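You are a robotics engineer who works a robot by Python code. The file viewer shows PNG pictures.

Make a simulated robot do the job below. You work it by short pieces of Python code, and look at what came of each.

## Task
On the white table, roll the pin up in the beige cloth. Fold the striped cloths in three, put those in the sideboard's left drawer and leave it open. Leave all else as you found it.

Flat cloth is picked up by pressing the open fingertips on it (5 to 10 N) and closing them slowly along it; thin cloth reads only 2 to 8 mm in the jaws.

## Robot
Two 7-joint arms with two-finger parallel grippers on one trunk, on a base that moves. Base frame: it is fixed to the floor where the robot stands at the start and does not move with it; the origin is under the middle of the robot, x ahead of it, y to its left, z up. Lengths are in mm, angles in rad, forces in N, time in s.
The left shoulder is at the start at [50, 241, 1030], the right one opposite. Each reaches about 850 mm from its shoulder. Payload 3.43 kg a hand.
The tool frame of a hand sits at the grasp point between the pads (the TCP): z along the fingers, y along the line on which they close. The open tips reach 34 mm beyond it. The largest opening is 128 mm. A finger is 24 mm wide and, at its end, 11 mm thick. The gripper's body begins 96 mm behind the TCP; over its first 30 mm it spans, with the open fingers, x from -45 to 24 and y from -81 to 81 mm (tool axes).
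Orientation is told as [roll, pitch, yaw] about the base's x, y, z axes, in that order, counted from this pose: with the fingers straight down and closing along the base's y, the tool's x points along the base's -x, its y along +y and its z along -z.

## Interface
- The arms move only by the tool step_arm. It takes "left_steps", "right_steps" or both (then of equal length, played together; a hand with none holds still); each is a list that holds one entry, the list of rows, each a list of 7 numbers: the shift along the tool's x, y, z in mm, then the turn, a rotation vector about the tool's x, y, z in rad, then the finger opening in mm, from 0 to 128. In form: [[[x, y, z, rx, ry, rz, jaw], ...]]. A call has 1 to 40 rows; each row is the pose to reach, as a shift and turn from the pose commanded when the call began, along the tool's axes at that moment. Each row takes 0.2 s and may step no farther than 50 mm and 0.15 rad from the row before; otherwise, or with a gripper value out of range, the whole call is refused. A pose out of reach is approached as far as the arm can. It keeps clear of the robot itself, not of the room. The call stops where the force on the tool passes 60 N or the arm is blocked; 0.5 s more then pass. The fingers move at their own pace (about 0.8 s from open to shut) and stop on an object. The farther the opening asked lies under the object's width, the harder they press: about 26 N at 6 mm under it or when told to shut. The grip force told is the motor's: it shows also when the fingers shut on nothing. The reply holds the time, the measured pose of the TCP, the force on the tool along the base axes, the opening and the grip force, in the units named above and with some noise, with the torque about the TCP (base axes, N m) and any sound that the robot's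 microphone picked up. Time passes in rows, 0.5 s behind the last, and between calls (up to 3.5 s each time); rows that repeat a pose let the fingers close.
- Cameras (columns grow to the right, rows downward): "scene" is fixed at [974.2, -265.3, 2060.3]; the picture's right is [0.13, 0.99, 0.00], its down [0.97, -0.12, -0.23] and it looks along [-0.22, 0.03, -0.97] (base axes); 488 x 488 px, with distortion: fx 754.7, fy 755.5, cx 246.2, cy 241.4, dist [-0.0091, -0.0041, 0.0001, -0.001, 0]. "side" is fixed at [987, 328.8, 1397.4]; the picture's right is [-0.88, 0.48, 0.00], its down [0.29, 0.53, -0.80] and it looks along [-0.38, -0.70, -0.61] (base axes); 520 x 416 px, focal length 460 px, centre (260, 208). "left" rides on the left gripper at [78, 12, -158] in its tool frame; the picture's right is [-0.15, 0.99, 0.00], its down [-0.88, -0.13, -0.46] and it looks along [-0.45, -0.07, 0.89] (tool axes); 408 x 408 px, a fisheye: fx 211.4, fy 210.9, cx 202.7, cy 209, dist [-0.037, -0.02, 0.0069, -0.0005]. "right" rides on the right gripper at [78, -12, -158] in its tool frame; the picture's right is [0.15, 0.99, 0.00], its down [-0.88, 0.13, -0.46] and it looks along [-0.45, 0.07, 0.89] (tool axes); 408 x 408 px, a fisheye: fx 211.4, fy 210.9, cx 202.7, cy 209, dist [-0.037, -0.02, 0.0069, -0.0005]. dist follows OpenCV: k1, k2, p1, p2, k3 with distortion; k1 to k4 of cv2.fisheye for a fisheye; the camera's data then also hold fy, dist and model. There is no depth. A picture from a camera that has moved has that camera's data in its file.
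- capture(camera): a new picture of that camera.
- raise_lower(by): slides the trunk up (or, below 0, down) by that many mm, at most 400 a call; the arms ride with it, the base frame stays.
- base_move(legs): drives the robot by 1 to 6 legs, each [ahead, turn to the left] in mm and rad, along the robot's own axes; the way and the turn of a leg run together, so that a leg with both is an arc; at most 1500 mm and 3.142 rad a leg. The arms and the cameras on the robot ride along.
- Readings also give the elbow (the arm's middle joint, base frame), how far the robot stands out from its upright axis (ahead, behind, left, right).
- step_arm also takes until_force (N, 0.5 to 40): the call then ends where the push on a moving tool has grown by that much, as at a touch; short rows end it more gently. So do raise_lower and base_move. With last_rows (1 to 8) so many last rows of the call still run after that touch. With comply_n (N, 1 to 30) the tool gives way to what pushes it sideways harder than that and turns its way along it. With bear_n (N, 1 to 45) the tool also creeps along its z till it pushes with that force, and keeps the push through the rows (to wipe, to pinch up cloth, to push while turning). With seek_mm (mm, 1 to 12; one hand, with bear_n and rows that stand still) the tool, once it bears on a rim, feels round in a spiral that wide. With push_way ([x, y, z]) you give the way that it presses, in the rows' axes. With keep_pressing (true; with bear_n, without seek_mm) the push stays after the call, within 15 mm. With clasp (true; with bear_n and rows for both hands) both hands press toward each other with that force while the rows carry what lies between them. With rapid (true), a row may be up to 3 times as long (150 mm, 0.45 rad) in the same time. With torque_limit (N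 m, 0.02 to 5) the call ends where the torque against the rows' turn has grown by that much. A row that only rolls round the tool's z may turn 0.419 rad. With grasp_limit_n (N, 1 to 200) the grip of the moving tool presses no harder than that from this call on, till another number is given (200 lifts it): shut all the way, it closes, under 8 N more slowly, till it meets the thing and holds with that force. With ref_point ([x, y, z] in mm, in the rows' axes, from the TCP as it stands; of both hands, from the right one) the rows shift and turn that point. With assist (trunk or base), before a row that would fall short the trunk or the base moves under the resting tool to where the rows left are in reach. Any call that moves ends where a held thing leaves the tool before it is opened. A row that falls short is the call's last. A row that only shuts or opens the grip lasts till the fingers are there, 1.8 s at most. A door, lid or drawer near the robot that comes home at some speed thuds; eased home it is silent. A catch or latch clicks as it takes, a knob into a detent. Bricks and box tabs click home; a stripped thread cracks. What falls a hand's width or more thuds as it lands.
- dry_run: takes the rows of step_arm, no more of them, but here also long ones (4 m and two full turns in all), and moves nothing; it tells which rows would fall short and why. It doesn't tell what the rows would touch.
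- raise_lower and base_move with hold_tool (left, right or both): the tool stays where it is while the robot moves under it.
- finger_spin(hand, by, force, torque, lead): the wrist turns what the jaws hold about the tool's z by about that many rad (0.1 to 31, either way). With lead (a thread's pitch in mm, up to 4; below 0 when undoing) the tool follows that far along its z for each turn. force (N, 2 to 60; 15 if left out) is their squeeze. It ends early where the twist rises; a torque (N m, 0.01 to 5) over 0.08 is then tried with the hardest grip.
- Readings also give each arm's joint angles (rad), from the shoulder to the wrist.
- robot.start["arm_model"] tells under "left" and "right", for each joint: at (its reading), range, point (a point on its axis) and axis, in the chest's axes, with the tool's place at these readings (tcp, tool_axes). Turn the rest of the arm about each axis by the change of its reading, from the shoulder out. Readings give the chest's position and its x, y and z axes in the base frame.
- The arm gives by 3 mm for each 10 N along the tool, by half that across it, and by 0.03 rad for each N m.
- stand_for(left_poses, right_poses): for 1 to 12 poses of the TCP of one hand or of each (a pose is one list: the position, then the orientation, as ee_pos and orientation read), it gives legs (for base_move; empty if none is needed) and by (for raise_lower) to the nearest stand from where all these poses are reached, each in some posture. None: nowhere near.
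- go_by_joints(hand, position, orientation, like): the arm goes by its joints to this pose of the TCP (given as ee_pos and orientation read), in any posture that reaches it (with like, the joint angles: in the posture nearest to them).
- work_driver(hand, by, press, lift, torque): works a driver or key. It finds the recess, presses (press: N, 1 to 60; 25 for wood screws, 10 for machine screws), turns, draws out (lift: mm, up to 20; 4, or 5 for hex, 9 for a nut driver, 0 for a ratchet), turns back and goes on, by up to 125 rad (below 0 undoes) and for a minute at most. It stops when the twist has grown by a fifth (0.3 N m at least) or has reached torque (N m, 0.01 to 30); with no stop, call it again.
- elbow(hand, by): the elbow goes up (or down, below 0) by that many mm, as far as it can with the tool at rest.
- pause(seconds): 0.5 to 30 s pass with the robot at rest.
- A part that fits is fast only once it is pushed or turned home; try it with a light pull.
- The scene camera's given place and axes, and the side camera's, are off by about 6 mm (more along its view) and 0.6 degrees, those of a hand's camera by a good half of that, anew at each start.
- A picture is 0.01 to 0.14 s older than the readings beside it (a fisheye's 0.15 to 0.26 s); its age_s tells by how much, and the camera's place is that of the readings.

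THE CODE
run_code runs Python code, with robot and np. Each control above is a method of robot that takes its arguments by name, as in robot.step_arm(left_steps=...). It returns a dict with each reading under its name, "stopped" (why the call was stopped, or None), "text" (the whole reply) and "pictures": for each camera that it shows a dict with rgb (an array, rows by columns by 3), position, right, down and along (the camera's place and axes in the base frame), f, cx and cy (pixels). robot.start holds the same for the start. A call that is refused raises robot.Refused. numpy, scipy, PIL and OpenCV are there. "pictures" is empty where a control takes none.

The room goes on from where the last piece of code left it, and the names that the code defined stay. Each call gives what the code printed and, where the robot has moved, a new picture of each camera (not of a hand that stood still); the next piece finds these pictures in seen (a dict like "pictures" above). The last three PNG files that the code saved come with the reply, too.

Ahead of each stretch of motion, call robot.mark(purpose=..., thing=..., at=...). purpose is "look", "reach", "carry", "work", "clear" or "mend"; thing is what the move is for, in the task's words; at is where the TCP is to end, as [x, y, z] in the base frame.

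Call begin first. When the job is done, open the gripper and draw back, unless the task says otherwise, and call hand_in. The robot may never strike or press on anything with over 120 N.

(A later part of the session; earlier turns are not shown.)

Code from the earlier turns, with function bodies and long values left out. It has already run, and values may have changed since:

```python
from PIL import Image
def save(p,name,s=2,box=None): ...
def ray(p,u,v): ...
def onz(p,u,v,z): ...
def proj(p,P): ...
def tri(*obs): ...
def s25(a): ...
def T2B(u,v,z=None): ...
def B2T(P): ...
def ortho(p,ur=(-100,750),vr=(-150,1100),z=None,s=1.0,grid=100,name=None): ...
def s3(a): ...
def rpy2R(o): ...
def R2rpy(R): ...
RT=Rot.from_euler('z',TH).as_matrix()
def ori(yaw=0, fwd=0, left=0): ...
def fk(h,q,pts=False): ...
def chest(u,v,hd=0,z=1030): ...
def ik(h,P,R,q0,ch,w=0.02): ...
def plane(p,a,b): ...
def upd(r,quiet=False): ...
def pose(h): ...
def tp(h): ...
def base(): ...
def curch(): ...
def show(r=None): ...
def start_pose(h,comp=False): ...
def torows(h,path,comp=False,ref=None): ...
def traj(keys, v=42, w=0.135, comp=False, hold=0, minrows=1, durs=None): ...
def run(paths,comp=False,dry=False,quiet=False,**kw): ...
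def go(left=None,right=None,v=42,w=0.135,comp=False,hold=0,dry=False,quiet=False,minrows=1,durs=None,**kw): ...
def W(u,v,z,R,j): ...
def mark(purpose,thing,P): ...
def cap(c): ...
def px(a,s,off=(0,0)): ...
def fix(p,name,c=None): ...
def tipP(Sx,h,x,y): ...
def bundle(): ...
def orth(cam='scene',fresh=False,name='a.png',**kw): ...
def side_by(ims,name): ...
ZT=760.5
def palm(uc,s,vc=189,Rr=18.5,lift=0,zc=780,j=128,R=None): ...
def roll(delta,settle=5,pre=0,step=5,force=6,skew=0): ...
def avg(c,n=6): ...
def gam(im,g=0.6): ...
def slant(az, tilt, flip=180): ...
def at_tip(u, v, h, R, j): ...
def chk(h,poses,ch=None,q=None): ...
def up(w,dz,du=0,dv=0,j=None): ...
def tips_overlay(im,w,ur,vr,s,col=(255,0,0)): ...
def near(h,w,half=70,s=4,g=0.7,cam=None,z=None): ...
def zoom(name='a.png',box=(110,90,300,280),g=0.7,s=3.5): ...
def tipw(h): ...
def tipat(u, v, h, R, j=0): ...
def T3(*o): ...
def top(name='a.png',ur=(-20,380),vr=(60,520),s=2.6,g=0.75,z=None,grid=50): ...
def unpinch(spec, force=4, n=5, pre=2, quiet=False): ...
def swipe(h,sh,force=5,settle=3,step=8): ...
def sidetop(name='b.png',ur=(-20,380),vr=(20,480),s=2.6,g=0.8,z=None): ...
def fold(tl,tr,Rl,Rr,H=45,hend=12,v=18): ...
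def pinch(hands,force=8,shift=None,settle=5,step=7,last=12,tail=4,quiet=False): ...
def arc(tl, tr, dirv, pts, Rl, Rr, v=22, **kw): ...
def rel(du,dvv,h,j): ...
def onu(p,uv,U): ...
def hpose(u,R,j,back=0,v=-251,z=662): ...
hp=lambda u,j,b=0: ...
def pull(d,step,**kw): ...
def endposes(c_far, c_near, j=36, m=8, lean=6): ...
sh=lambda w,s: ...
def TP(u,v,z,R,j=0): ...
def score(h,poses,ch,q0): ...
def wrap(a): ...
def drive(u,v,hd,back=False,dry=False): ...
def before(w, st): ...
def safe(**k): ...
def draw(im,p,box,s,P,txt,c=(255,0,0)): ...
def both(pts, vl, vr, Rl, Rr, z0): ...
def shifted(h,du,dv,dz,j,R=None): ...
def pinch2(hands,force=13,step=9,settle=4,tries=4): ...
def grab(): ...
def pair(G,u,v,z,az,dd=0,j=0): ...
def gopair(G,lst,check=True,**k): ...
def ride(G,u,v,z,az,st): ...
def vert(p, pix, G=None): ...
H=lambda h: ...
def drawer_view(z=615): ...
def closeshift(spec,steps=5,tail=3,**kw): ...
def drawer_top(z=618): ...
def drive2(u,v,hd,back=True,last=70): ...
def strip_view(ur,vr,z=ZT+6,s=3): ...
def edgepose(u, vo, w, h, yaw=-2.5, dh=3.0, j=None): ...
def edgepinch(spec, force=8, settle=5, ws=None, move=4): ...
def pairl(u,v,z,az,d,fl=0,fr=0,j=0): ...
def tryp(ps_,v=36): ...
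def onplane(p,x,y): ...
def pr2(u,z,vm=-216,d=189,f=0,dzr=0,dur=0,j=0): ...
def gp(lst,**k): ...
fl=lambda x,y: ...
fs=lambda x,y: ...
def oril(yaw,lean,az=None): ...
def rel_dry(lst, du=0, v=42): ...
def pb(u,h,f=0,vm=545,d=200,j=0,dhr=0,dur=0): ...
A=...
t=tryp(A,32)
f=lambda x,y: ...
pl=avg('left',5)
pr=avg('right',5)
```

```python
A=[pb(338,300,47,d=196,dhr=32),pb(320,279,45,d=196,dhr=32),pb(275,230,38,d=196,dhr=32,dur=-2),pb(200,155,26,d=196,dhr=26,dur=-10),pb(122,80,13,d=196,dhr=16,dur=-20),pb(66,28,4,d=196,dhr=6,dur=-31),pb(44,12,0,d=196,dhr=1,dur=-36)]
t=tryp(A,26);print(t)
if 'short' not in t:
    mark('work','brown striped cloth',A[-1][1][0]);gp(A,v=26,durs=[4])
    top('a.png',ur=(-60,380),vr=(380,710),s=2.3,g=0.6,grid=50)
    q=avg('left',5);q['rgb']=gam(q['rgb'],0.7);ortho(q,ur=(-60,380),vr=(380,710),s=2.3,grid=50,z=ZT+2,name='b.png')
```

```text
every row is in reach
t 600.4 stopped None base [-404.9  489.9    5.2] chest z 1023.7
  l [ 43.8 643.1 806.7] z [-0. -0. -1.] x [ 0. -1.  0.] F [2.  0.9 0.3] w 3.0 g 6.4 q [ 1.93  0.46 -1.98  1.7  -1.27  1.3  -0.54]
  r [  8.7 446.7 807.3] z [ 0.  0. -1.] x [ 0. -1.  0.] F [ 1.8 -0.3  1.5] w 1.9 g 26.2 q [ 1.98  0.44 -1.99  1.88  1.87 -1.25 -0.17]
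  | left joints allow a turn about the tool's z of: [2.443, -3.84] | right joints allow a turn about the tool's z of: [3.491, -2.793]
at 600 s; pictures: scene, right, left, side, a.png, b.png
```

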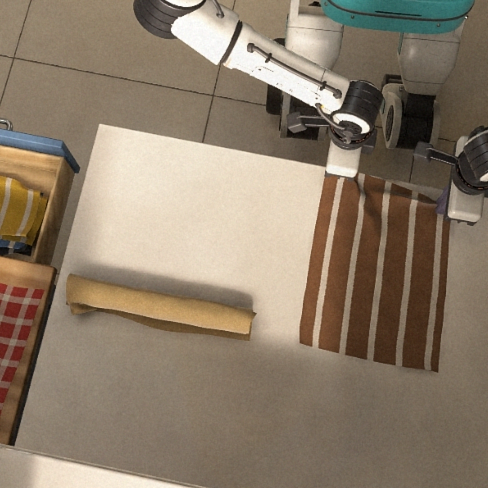

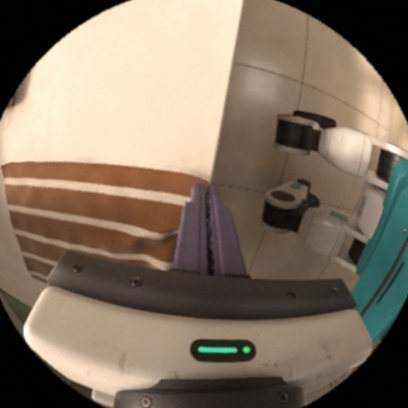

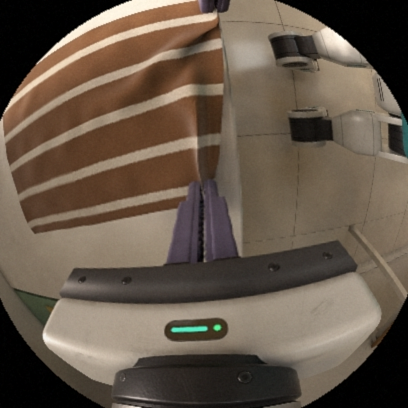

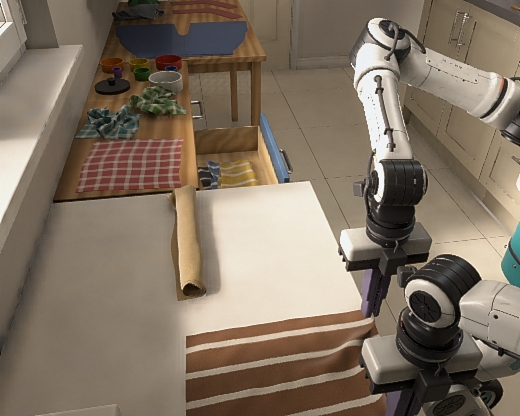

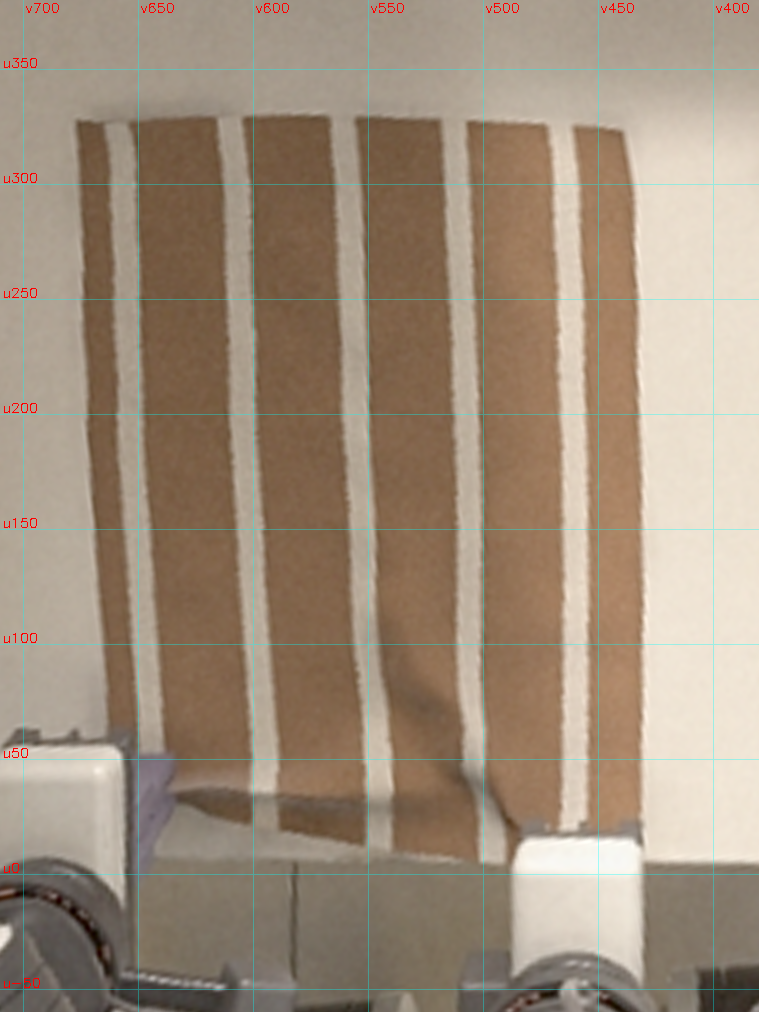

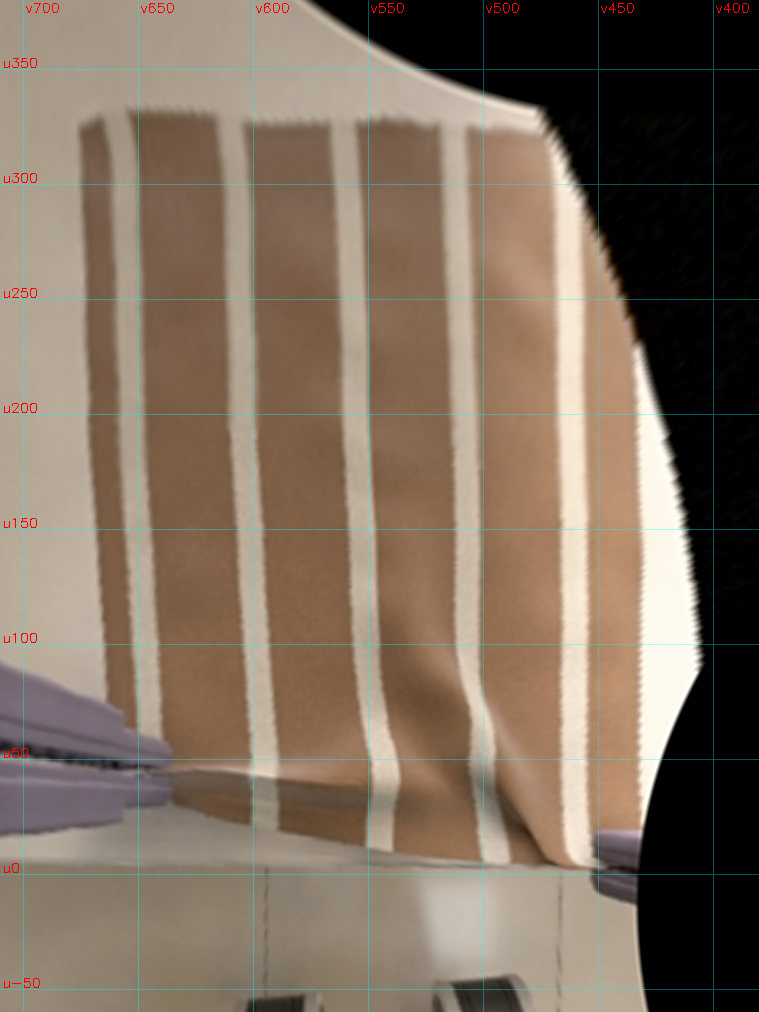

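```python
Rv=ori(90)
mark('work','brown striped cloth',tipat(-3,443,5,Rv)[0])
go(left=[tipat(35,645,3.5,Rv)],right=[tipat(-3,443,5,Rv)],v=8,quiet=True)
unpinch({'left':(40,(-19,0))},force=4,n=5,pre=2)
q=avg('left',5);q['rgb']=gam(q['rgb'],0.7);a=ortho(q,ur=(-60,120),vr=(400,700),s=3,grid=20,z=ZT+2)
q=avg('scene',5);q['rgb']=gam(q['rgb'],0.7);b=ortho(q,ur=(-60,120),vr=(400,700),s=3,grid=20,z=ZT+2)
Image.fromarray(np.vstack([a,b])).save('a.png')
```

```text
t 603.8 stopped None base [-404.9  489.9    5.2] chest z 1023.7
  l [ 16.6 645.  796. ] z [ 0. -0. -1.] x [-0. -1.  0.] F [ 0.6 -0.1  1.7] w 39.6 g 0.1 q [ 1.94  0.51 -2.    1.83 -1.31  1.26 -0.46]
  r [ -2.9 443.1 799.4] z [ 0.  0. -1.] x [ 0. -1.  0.] F [-0.3 -0.2  0.3] w 1.9 g 26.1 q [ 1.98  0.45 -2.    1.93  1.85 -1.23 -0.13]
  | left joints allow a turn about the tool's z of: [2.443, -3.665]
at 604 s; pictures: scene, right, left, side, a.png
```

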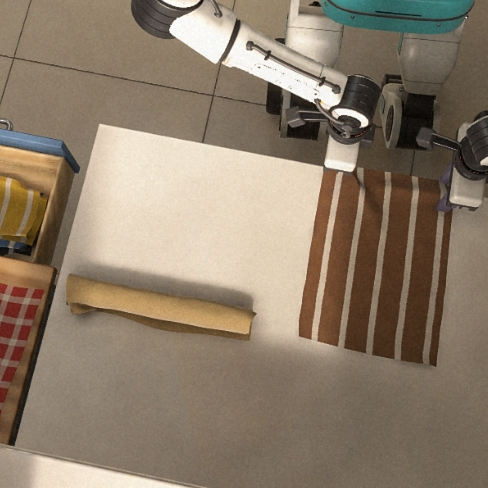

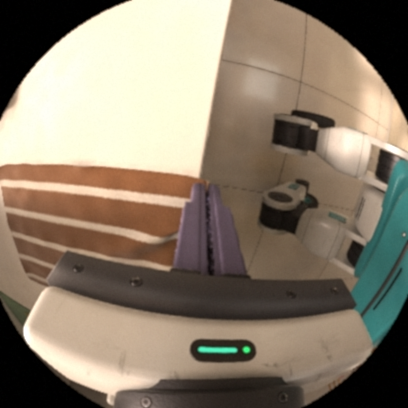

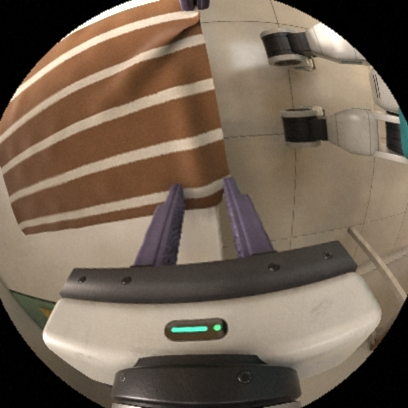

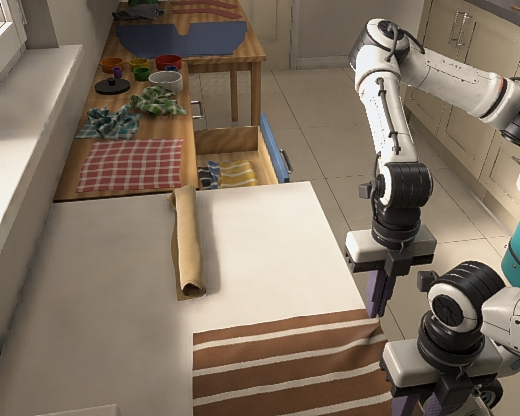

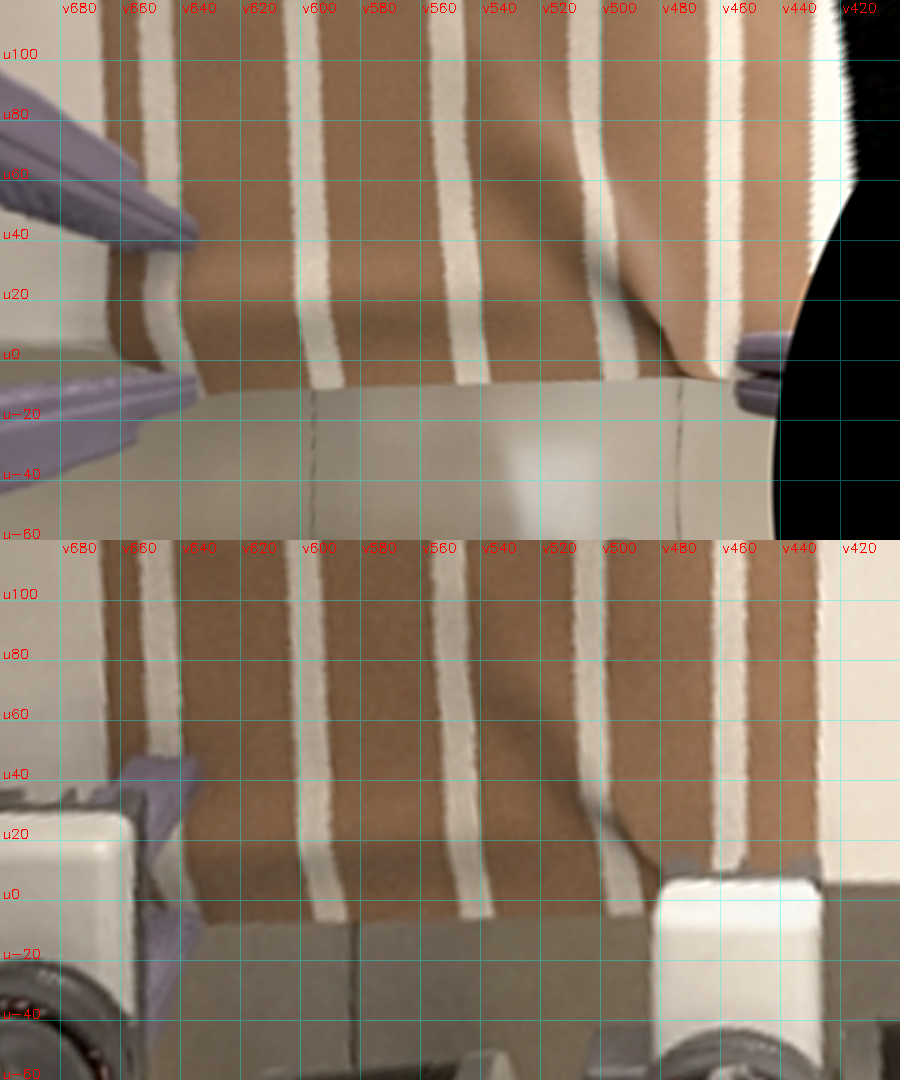

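```python
go(left=[shifted('left',0,0,-1.2,40),shifted('left',-15,1,-1.2,40)],right=[shifted('right',0,0,0,0),shifted('right',-15,-1,-1,0)],durs=[1,3],quiet=False)
L=[shifted('left',0,0,10,42),tipat(60,645,50,Rv,48),tipat(190,640,30,Rv,50)]
R_=[shifted('right',-6,0,1,22),tipat(40,450,50,Rv,44),tipat(190,456,30,Rv,50)]
mark('reach','brown striped cloth',R_[-1][0]);go(left=L,right=R_,v=34,durs=[3])
top('a.png',ur=(-60,380),vr=(380,710),s=2.3,g=0.6,grid=50)
q=avg('left',5);q['rgb']=gam(q['rgb'],0.7);ortho(q,ur=(-60,380),vr=(380,710),s=2.3,grid=50,z=ZT+1,name='b.png')
q=avg('right',5);q['rgb']=gam(q['rgb'],0.7);ortho(q,ur=(-60,380),vr=(380,710),s=2.3,grid=50,z=ZT+1,name='c.png')
```

```text
t 605.0 stopped None base [-404.9  489.9    5.2] chest z 1024.2
  l [  1.9 645.8 795.6] z [ 0.01 -0.   -1.  ] x [-0. -1.  0.] F [ 2.3 -0.7  2.4] w 39.6 g 0.3 q [ 1.95  0.53 -2.    1.89 -1.33  1.25 -0.41]
  r [-18.3 441.7 798.6] z [ 0.  0. -1.] x [ 0. -1.  0.] F [ 2.   0.6 -0.3] w 1.9 g 25.8 q [ 2.    0.45 -2.01  1.99  1.84 -1.21 -0.08]
  | left joints allow a turn about the tool's z of: [2.618, -3.665] | right joints allow a turn about the tool's z of: [3.491, -2.967]
t 607.7 stopped None base [-404.9  489.9    5.2] chest z 1023.9
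  l [189.2 639.7 823. ] z [-0.01  0.01 -1.  ] x [-0.01 -1.   -0.  ] F [-0.5  1.1 -0.1] w 49.6 g 0.0 q [ 1.76  0.1  -1.92  0.78 -1.2   1.5  -1.04]
  r [189.4 456.  824. ] z [-0.  0. -1.] x [-0.01 -1.   -0.  ] F [-3.1 -0.3 -0.6] w 48.5 g 0.1 q [ 1.8   0.16 -1.94  0.93  1.96 -1.45 -0.77]
  | left joints allow a turn about the tool's z of: [1.92, -4.189] | right joints allow a turn about the tool's z of: [3.84, -2.269]
at 608 s; pictures: scene, right, left, side, a.png, b.png, c.png
```

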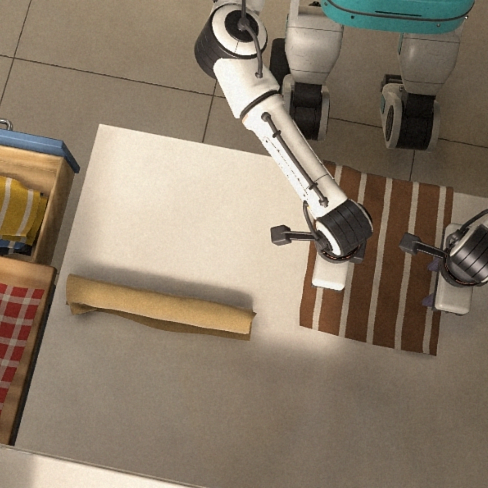

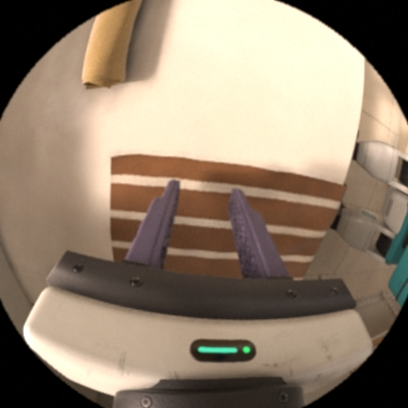

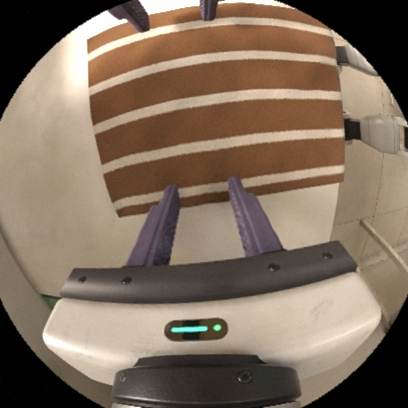

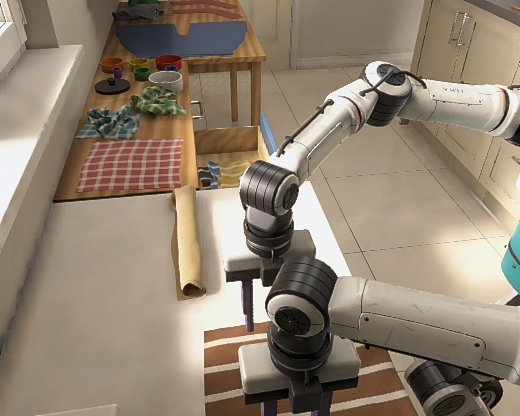

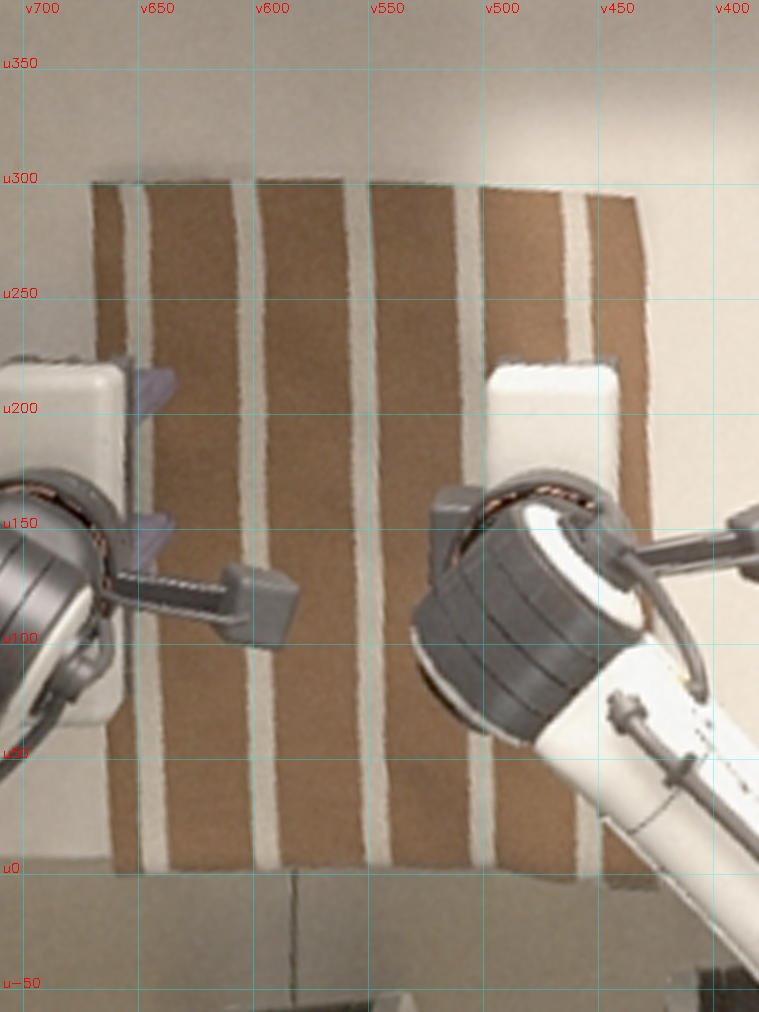

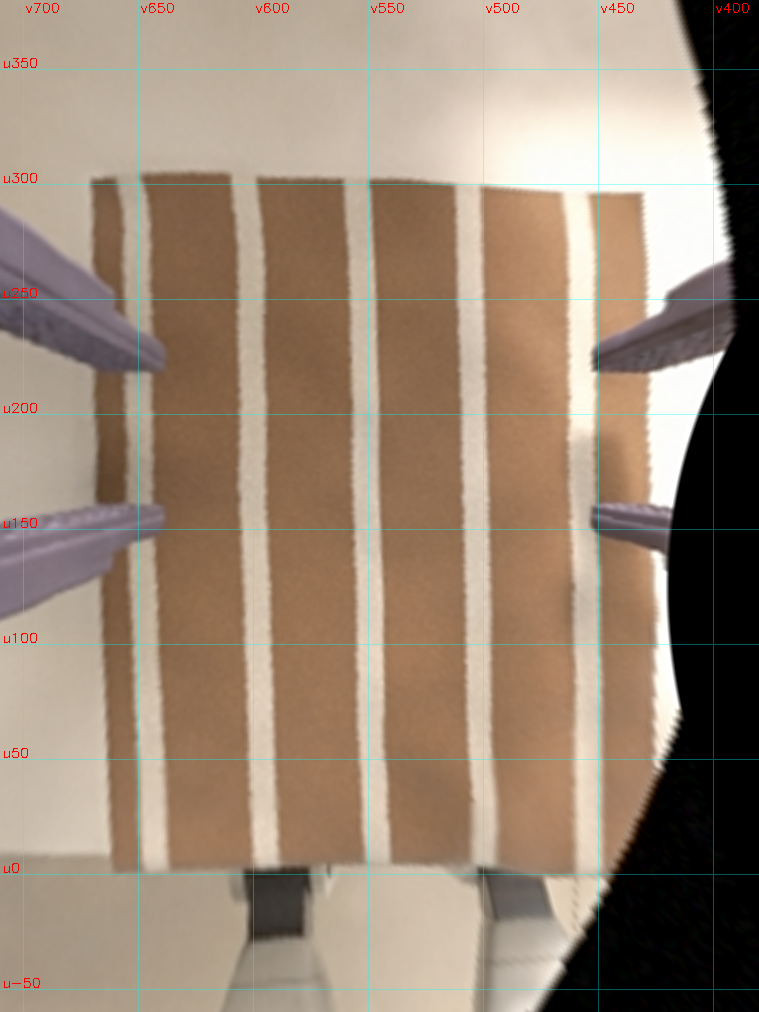

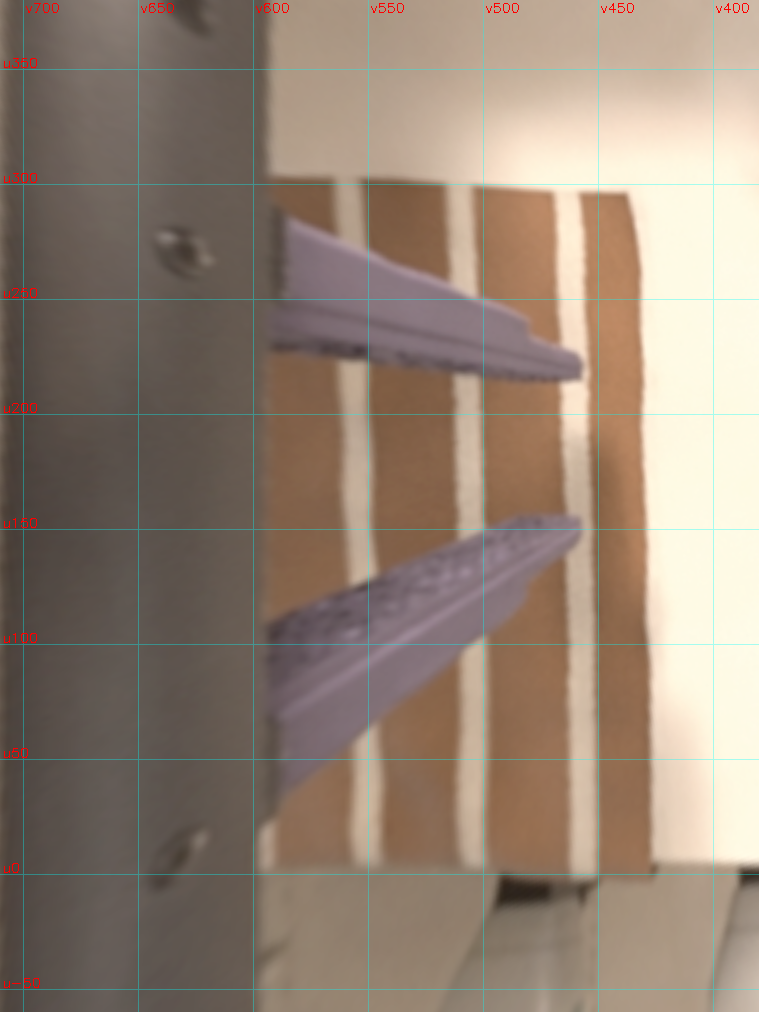

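```python
L=[tipat(190,640,5,Rv,49)];R_=[tipat(186.5,456,5,Rv,49)]
mark('reach','brown striped cloth',R_[-1][0]);go(left=L,right=R_,v=14,quiet=True)
pinch2(['left','right'],force=10,step=8,settle=4)
top('a.png',ur=(-60,340),vr=(380,710),s=2.3,g=0.6,grid=50)
zoom('b.png',box=(90,0,320,280),g=0.7,s=2.8)
```

```text
t 617.6 stopped None base [-404.9  489.9    5.2] chest z 1023.9
  l [189.1 639.8 795.7] z [ 0.01 -0.   -1.  ] x [ 0.01 -1.    0.  ] F [-0.6  0.1 10.1] w 3.0 g 5.2 q [ 1.72  0.12 -1.92  0.82 -1.23  1.43 -1.  ]
  r [185.7 456.  795.4] z [ 0.01 -0.   -1.  ] x [ 0. -1.  0.] F [-2.9  0.2 10. ] w 3.0 g 5.6 q [ 1.76  0.17 -1.94  0.98  1.91 -1.4  -0.74]
at 618 s; pictures: scene, right, left, side, a.png, b.png
```

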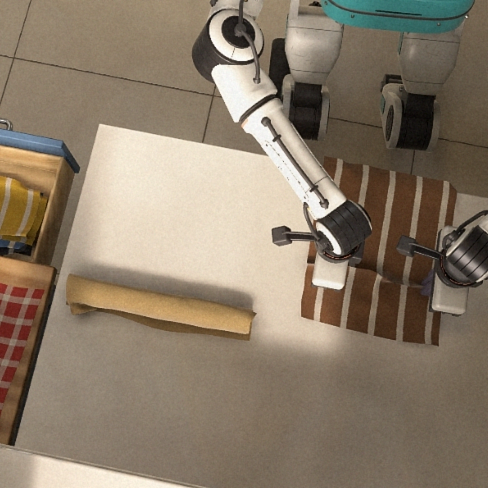

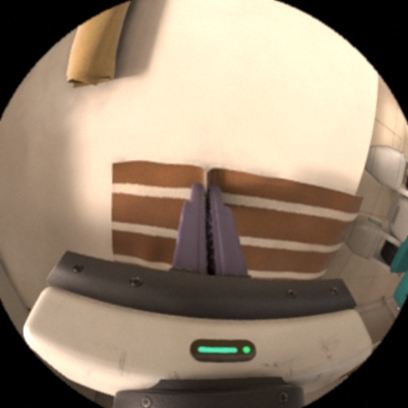

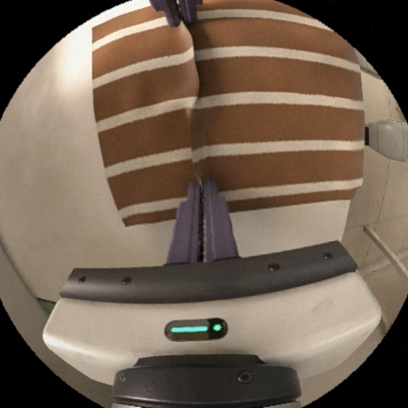

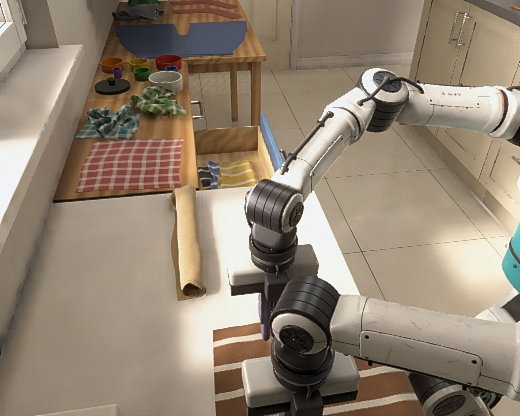

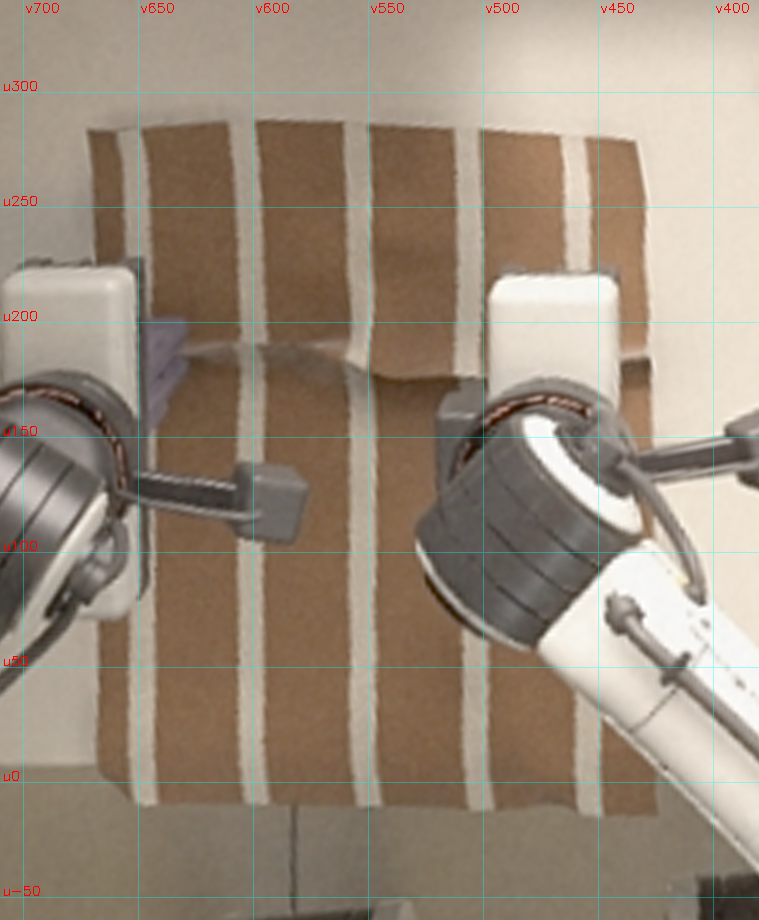

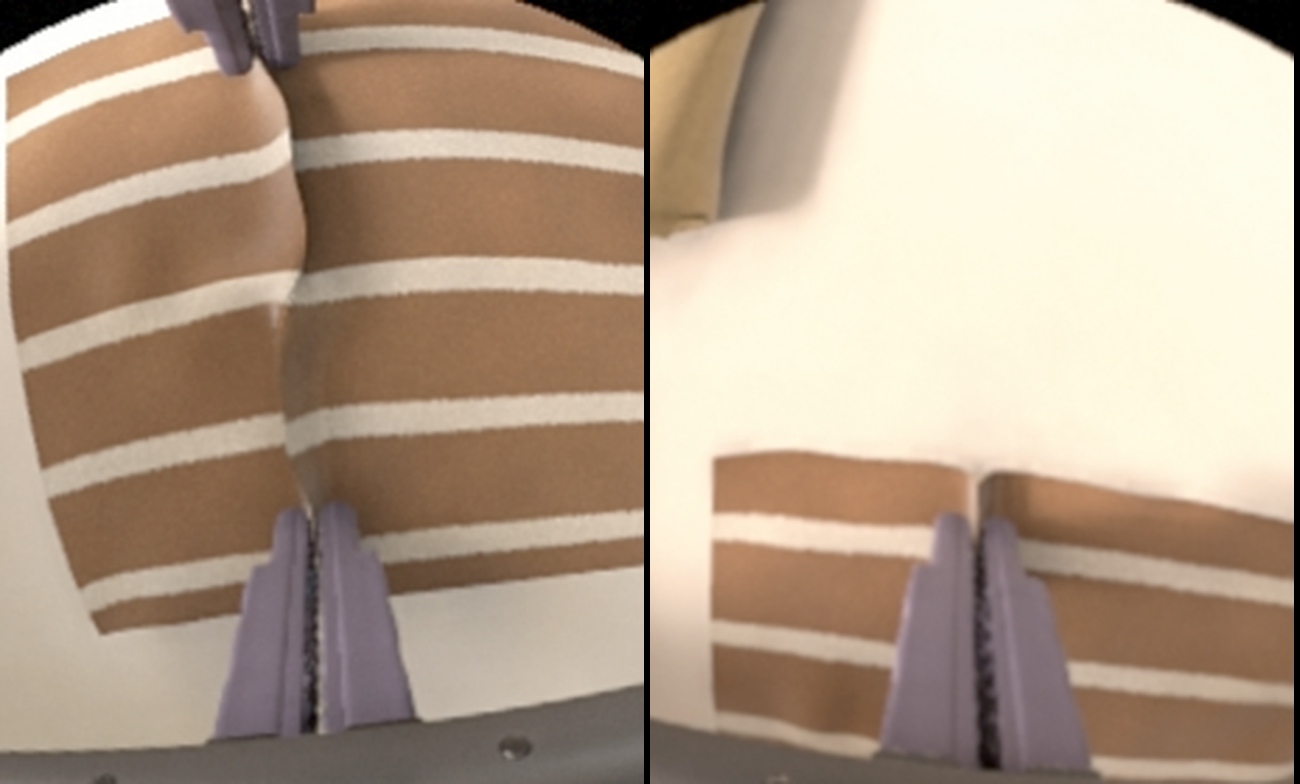

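```python
pts=[(153,27),(127,58),(96,75),(67,77),(41,66),(27,52),(15,36),(5,19),(0,9)]
L=[tipat(10+x,638+2*x/180,h,Rv) for x,h in pts];R_=[tipat(8+x,452+4*x/180,h,Rv) for x,h in pts]
if safe(left=L,right=R_,v=22):
    mark('work','brown striped cloth',R_[-1][0]);go(left=L,right=R_,v=22)
    ims=[]
    for c in('left','right','scene'):
        q=avg(c,5);q['rgb']=gam(q['rgb'],0.7);ims.append(ortho(q,ur=(-50,130),vr=(400,700),s=2.6,grid=20,z=ZT+2))
    Image.fromarray(np.vstack(ims)).save('a.png')
    zoom('b.png',box=(90,0,320,280),g=0.7,s=2.8)
```

```text
t 620.6 stopped None base [-404.9  489.9    5.2] chest z 1024.2
  l [ 11.7 639.4 797.9] z [ 0.  0. -1.] x [-0.01 -1.    0.  ] F [1.7 1.  3.1] w 3.0 g 4.7 q [ 1.92  0.51 -1.96  1.84 -1.32  1.29 -0.43]
  r [  9.5 451.3 797.7] z [-0. -0. -1.] x [ 0. -1.  0.] F [1.3 0.2 2. ] w 2.6 g 5.8 q [ 1.94  0.43 -1.97  1.86  1.84 -1.26 -0.16]
  | left joints allow a turn about the tool's z of: [2.618, -3.665] | right joints allow a turn about the tool's z of: [3.491, -2.793]
at 621 s; pictures: scene, right, left, side, a.png, b.png
```

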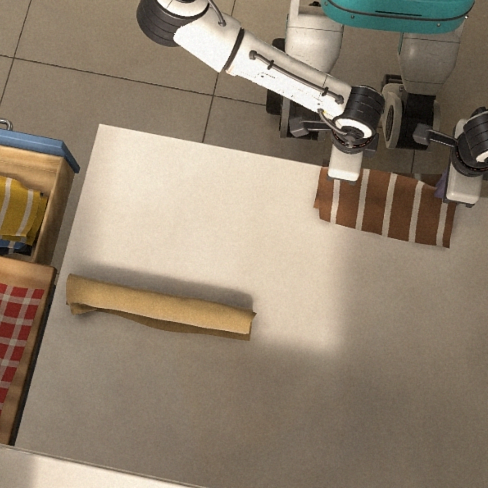

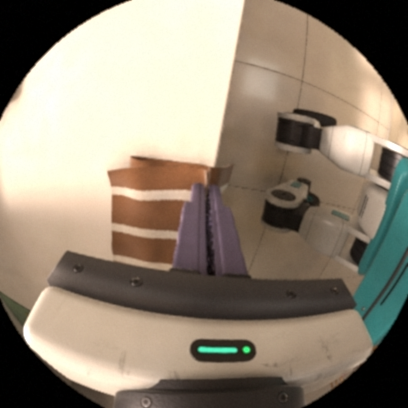

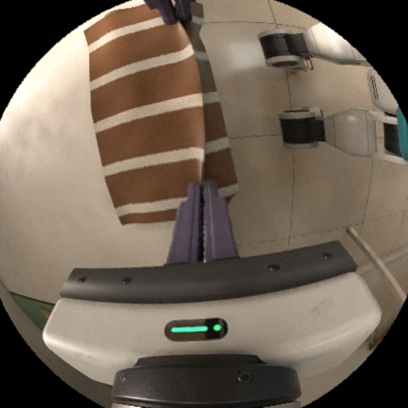

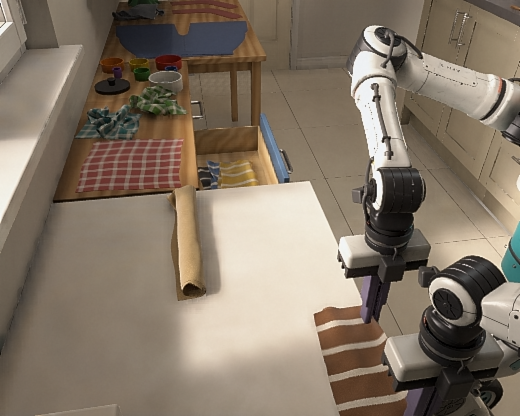

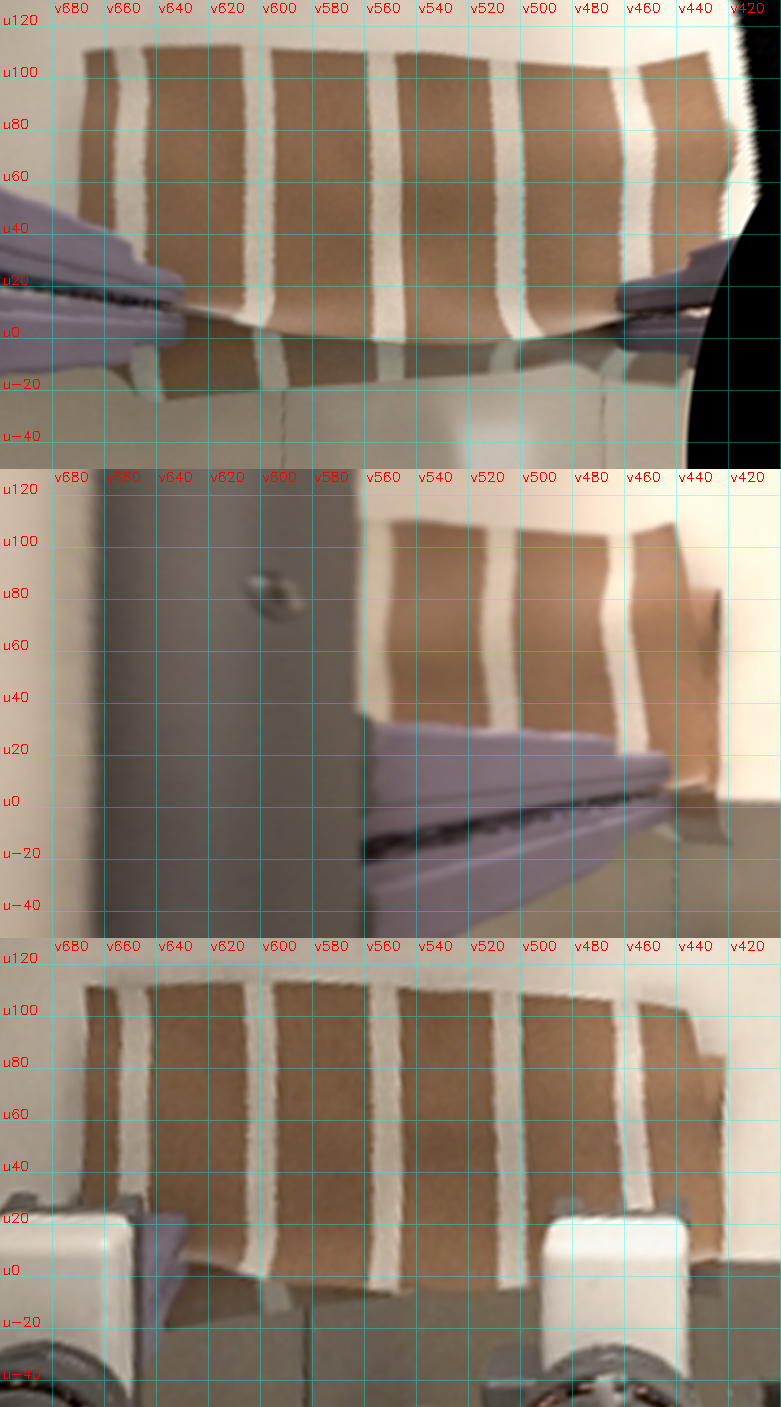

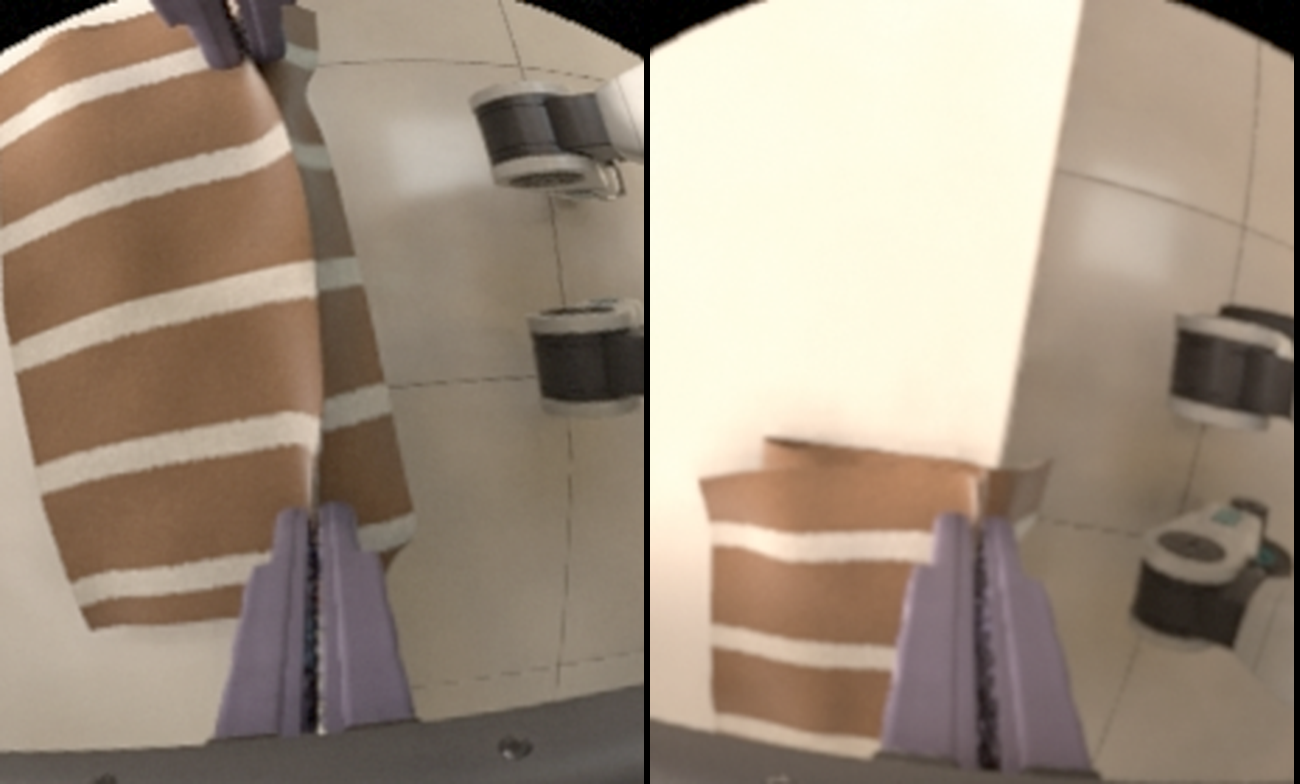

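```python
pl=avg('left',8);pr=avg('right',8);pc=avg('scene',8);ps=avg('side',8);f=lambda x,y:px((x,y),2.8,(90,0))
for n,a,b in[('corner',(318,12),(402,460)),('s1 end',(318,54),(388,514))]: print(n,T3((pl,*f(*a)),(pr,*f(*b))))
print('cams',B2T(np.array(pl['position'])),B2T(np.array(pr['position'])))
for x,y in[(432,5),(405,170),(380,330),(357,445)]: print('edge r',B2T(onz(pr,*f(x,y),ZT)))
Image.fromarray(gam(pc['rgb'],0.6)).crop((300,145,470,225)).resize((1360,640),Image.LANCZOS).save('a.png')
side_by([np.array(Image.fromarray(gam(pr['rgb'],0.8)).crop((170,140,250,220)).resize((640,640),Image.LANCZOS)),np.array(Image.fromarray(gam(pl['rgb'],0.6)).crop((170,150,270,250)).resize((640,640),Image.LANCZOS))],'b.png')
Image.fromarray(gam(ps['rgb'],0.6)).crop((300,280,440,416)).resize((980,952),Image.LANCZOS).save('c.png')
```

```text
corner (array([-20., 425., 736.]), [0.5, 0.5])
s1 end (array([-18., 448., 734.]), [0.8, 0.8])
cams [ -1.04 561.69 959.27] [ 21.8  373.04 954.19]
edge r [  0.34 240.19 760.5 ]
edge r [  0.64 318.81 760.5 ]
edge r [  0.03 376.45 760.5 ]
edge r [  0.99 416.43 760.5 ]
at 621 s; pictures: a.png, b.png, c.png
```

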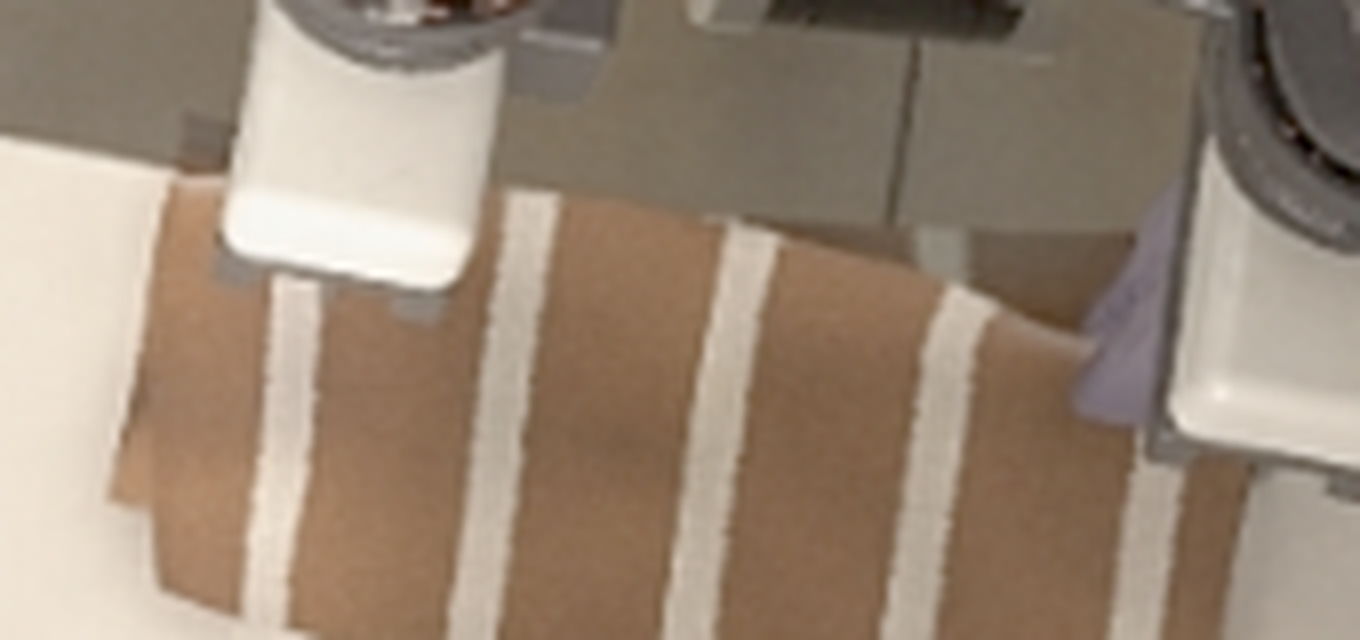

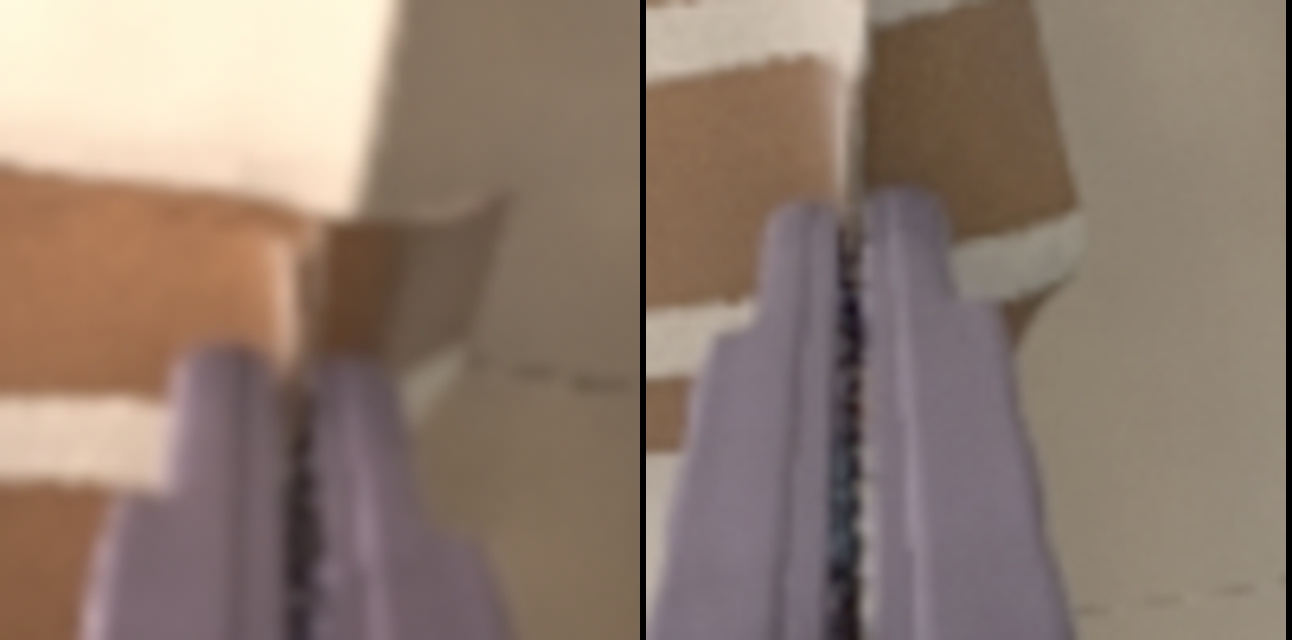

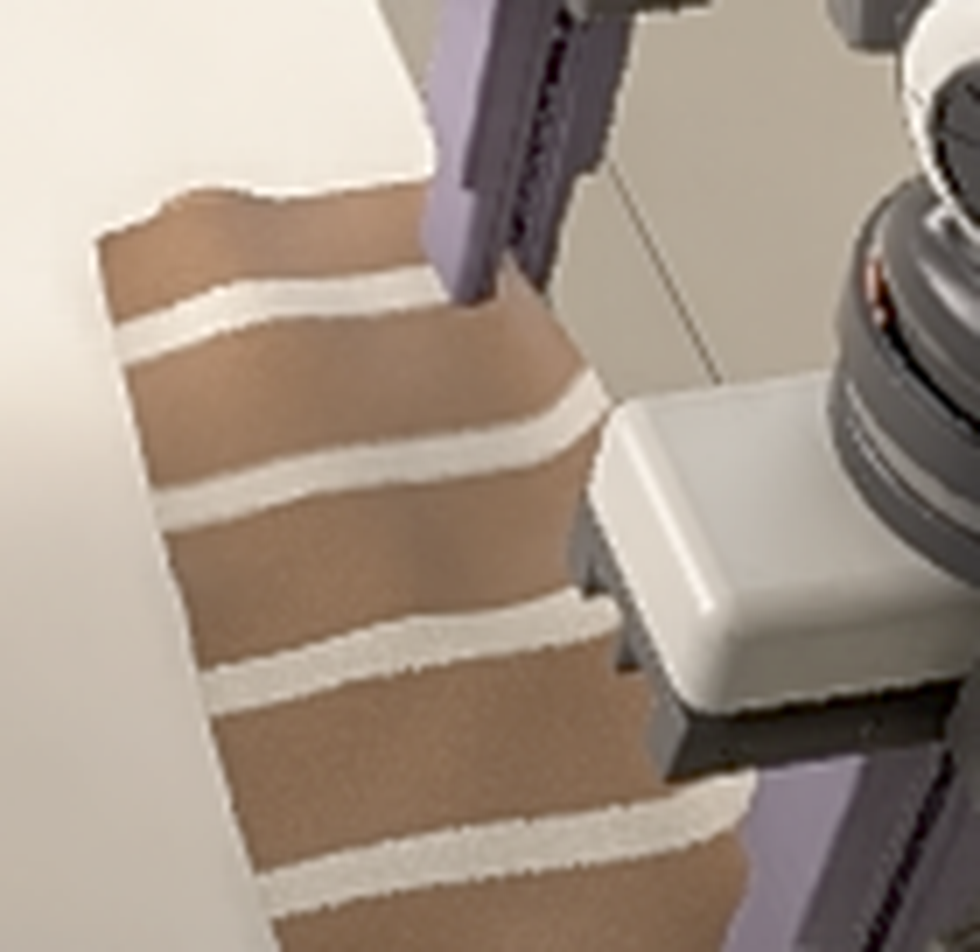

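```python
UE={'left':5.5,'right':4.0};VH={'left':639,'right':452}
def sc_pose(h,x,z,phi,w,ref='near',j=None):
    # pad corner (near or far finger) at x from the table's edge, z above its top
    p=np.radians(phi);s=1 if ref=='near' else -1
    return tipat(UE[h]+x+s*w/2*np.cos(p),VH[h],z+s*w/2*np.sin(p),ori(90,phi),w if j is None else j)
def scoop_in(h,F=55):
    return [sc_pose(h,-2,10,4,0),sc_pose(h,-13,8,14,0),sc_pose(h,-9,9,24,28,'far'),sc_pose(h,0,15,F*.72,60,'far'),sc_pose(h,-34,-52,F,86),sc_pose(h,-9,-50,F,86)]
def scoop_close(h,F=55):
    return [sc_pose(h,-8,-34,F,62),sc_pose(h,-6,-14,F,32),sc_pose(h,-4,-3,F,12),sc_pose(h,-2,3,F,3,j=0)]
for du in(0,-60):
    for F in(48,55,62):
        print(du,F,rel_dry(list(zip(scoop_in('left',F)+scoop_close('left',F),scoop_in('right',F)+scoop_close('right',F))),du))
```

```text
0 48 left hand would fall short: row 9, 10 (row 9: joint 4 at its end (1 is at the shoulder); short by 5.0 mm and 0.0 rad; the last pose is in reach with the trunk moved by 50.0 mm; with assist the robot looks for a place from which the rows are in reach)
0 55 left hand would fall short: row 5, 8, 9, 10 (row 5: joint 4 at its end (1 is at the shoulder); short by 20.0 mm and 0.297 rad; the last pose is in reach with the trunk moved by 50.0 mm; with assist the robot looks for a place from which the rows are in reach)
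0 62 left hand would fall short: row 4, 5, 6, 7, 8, 9, 10 (row 4: joint 4 at its end (1 is at the shoulder); short by 7.0 mm and 0.122 rad; the last pose is in reach with the trunk moved by 50.0 mm; with assist the robot looks for a place from which the rows are in reach)
right hand would fall short: row 5, 8, 9, 10 (row 5: the arm w
-60 48 every row is in reach
-60 55 every row is in reach
-60 62 every row is in reach
at 621 s; pictures: scene, side
```

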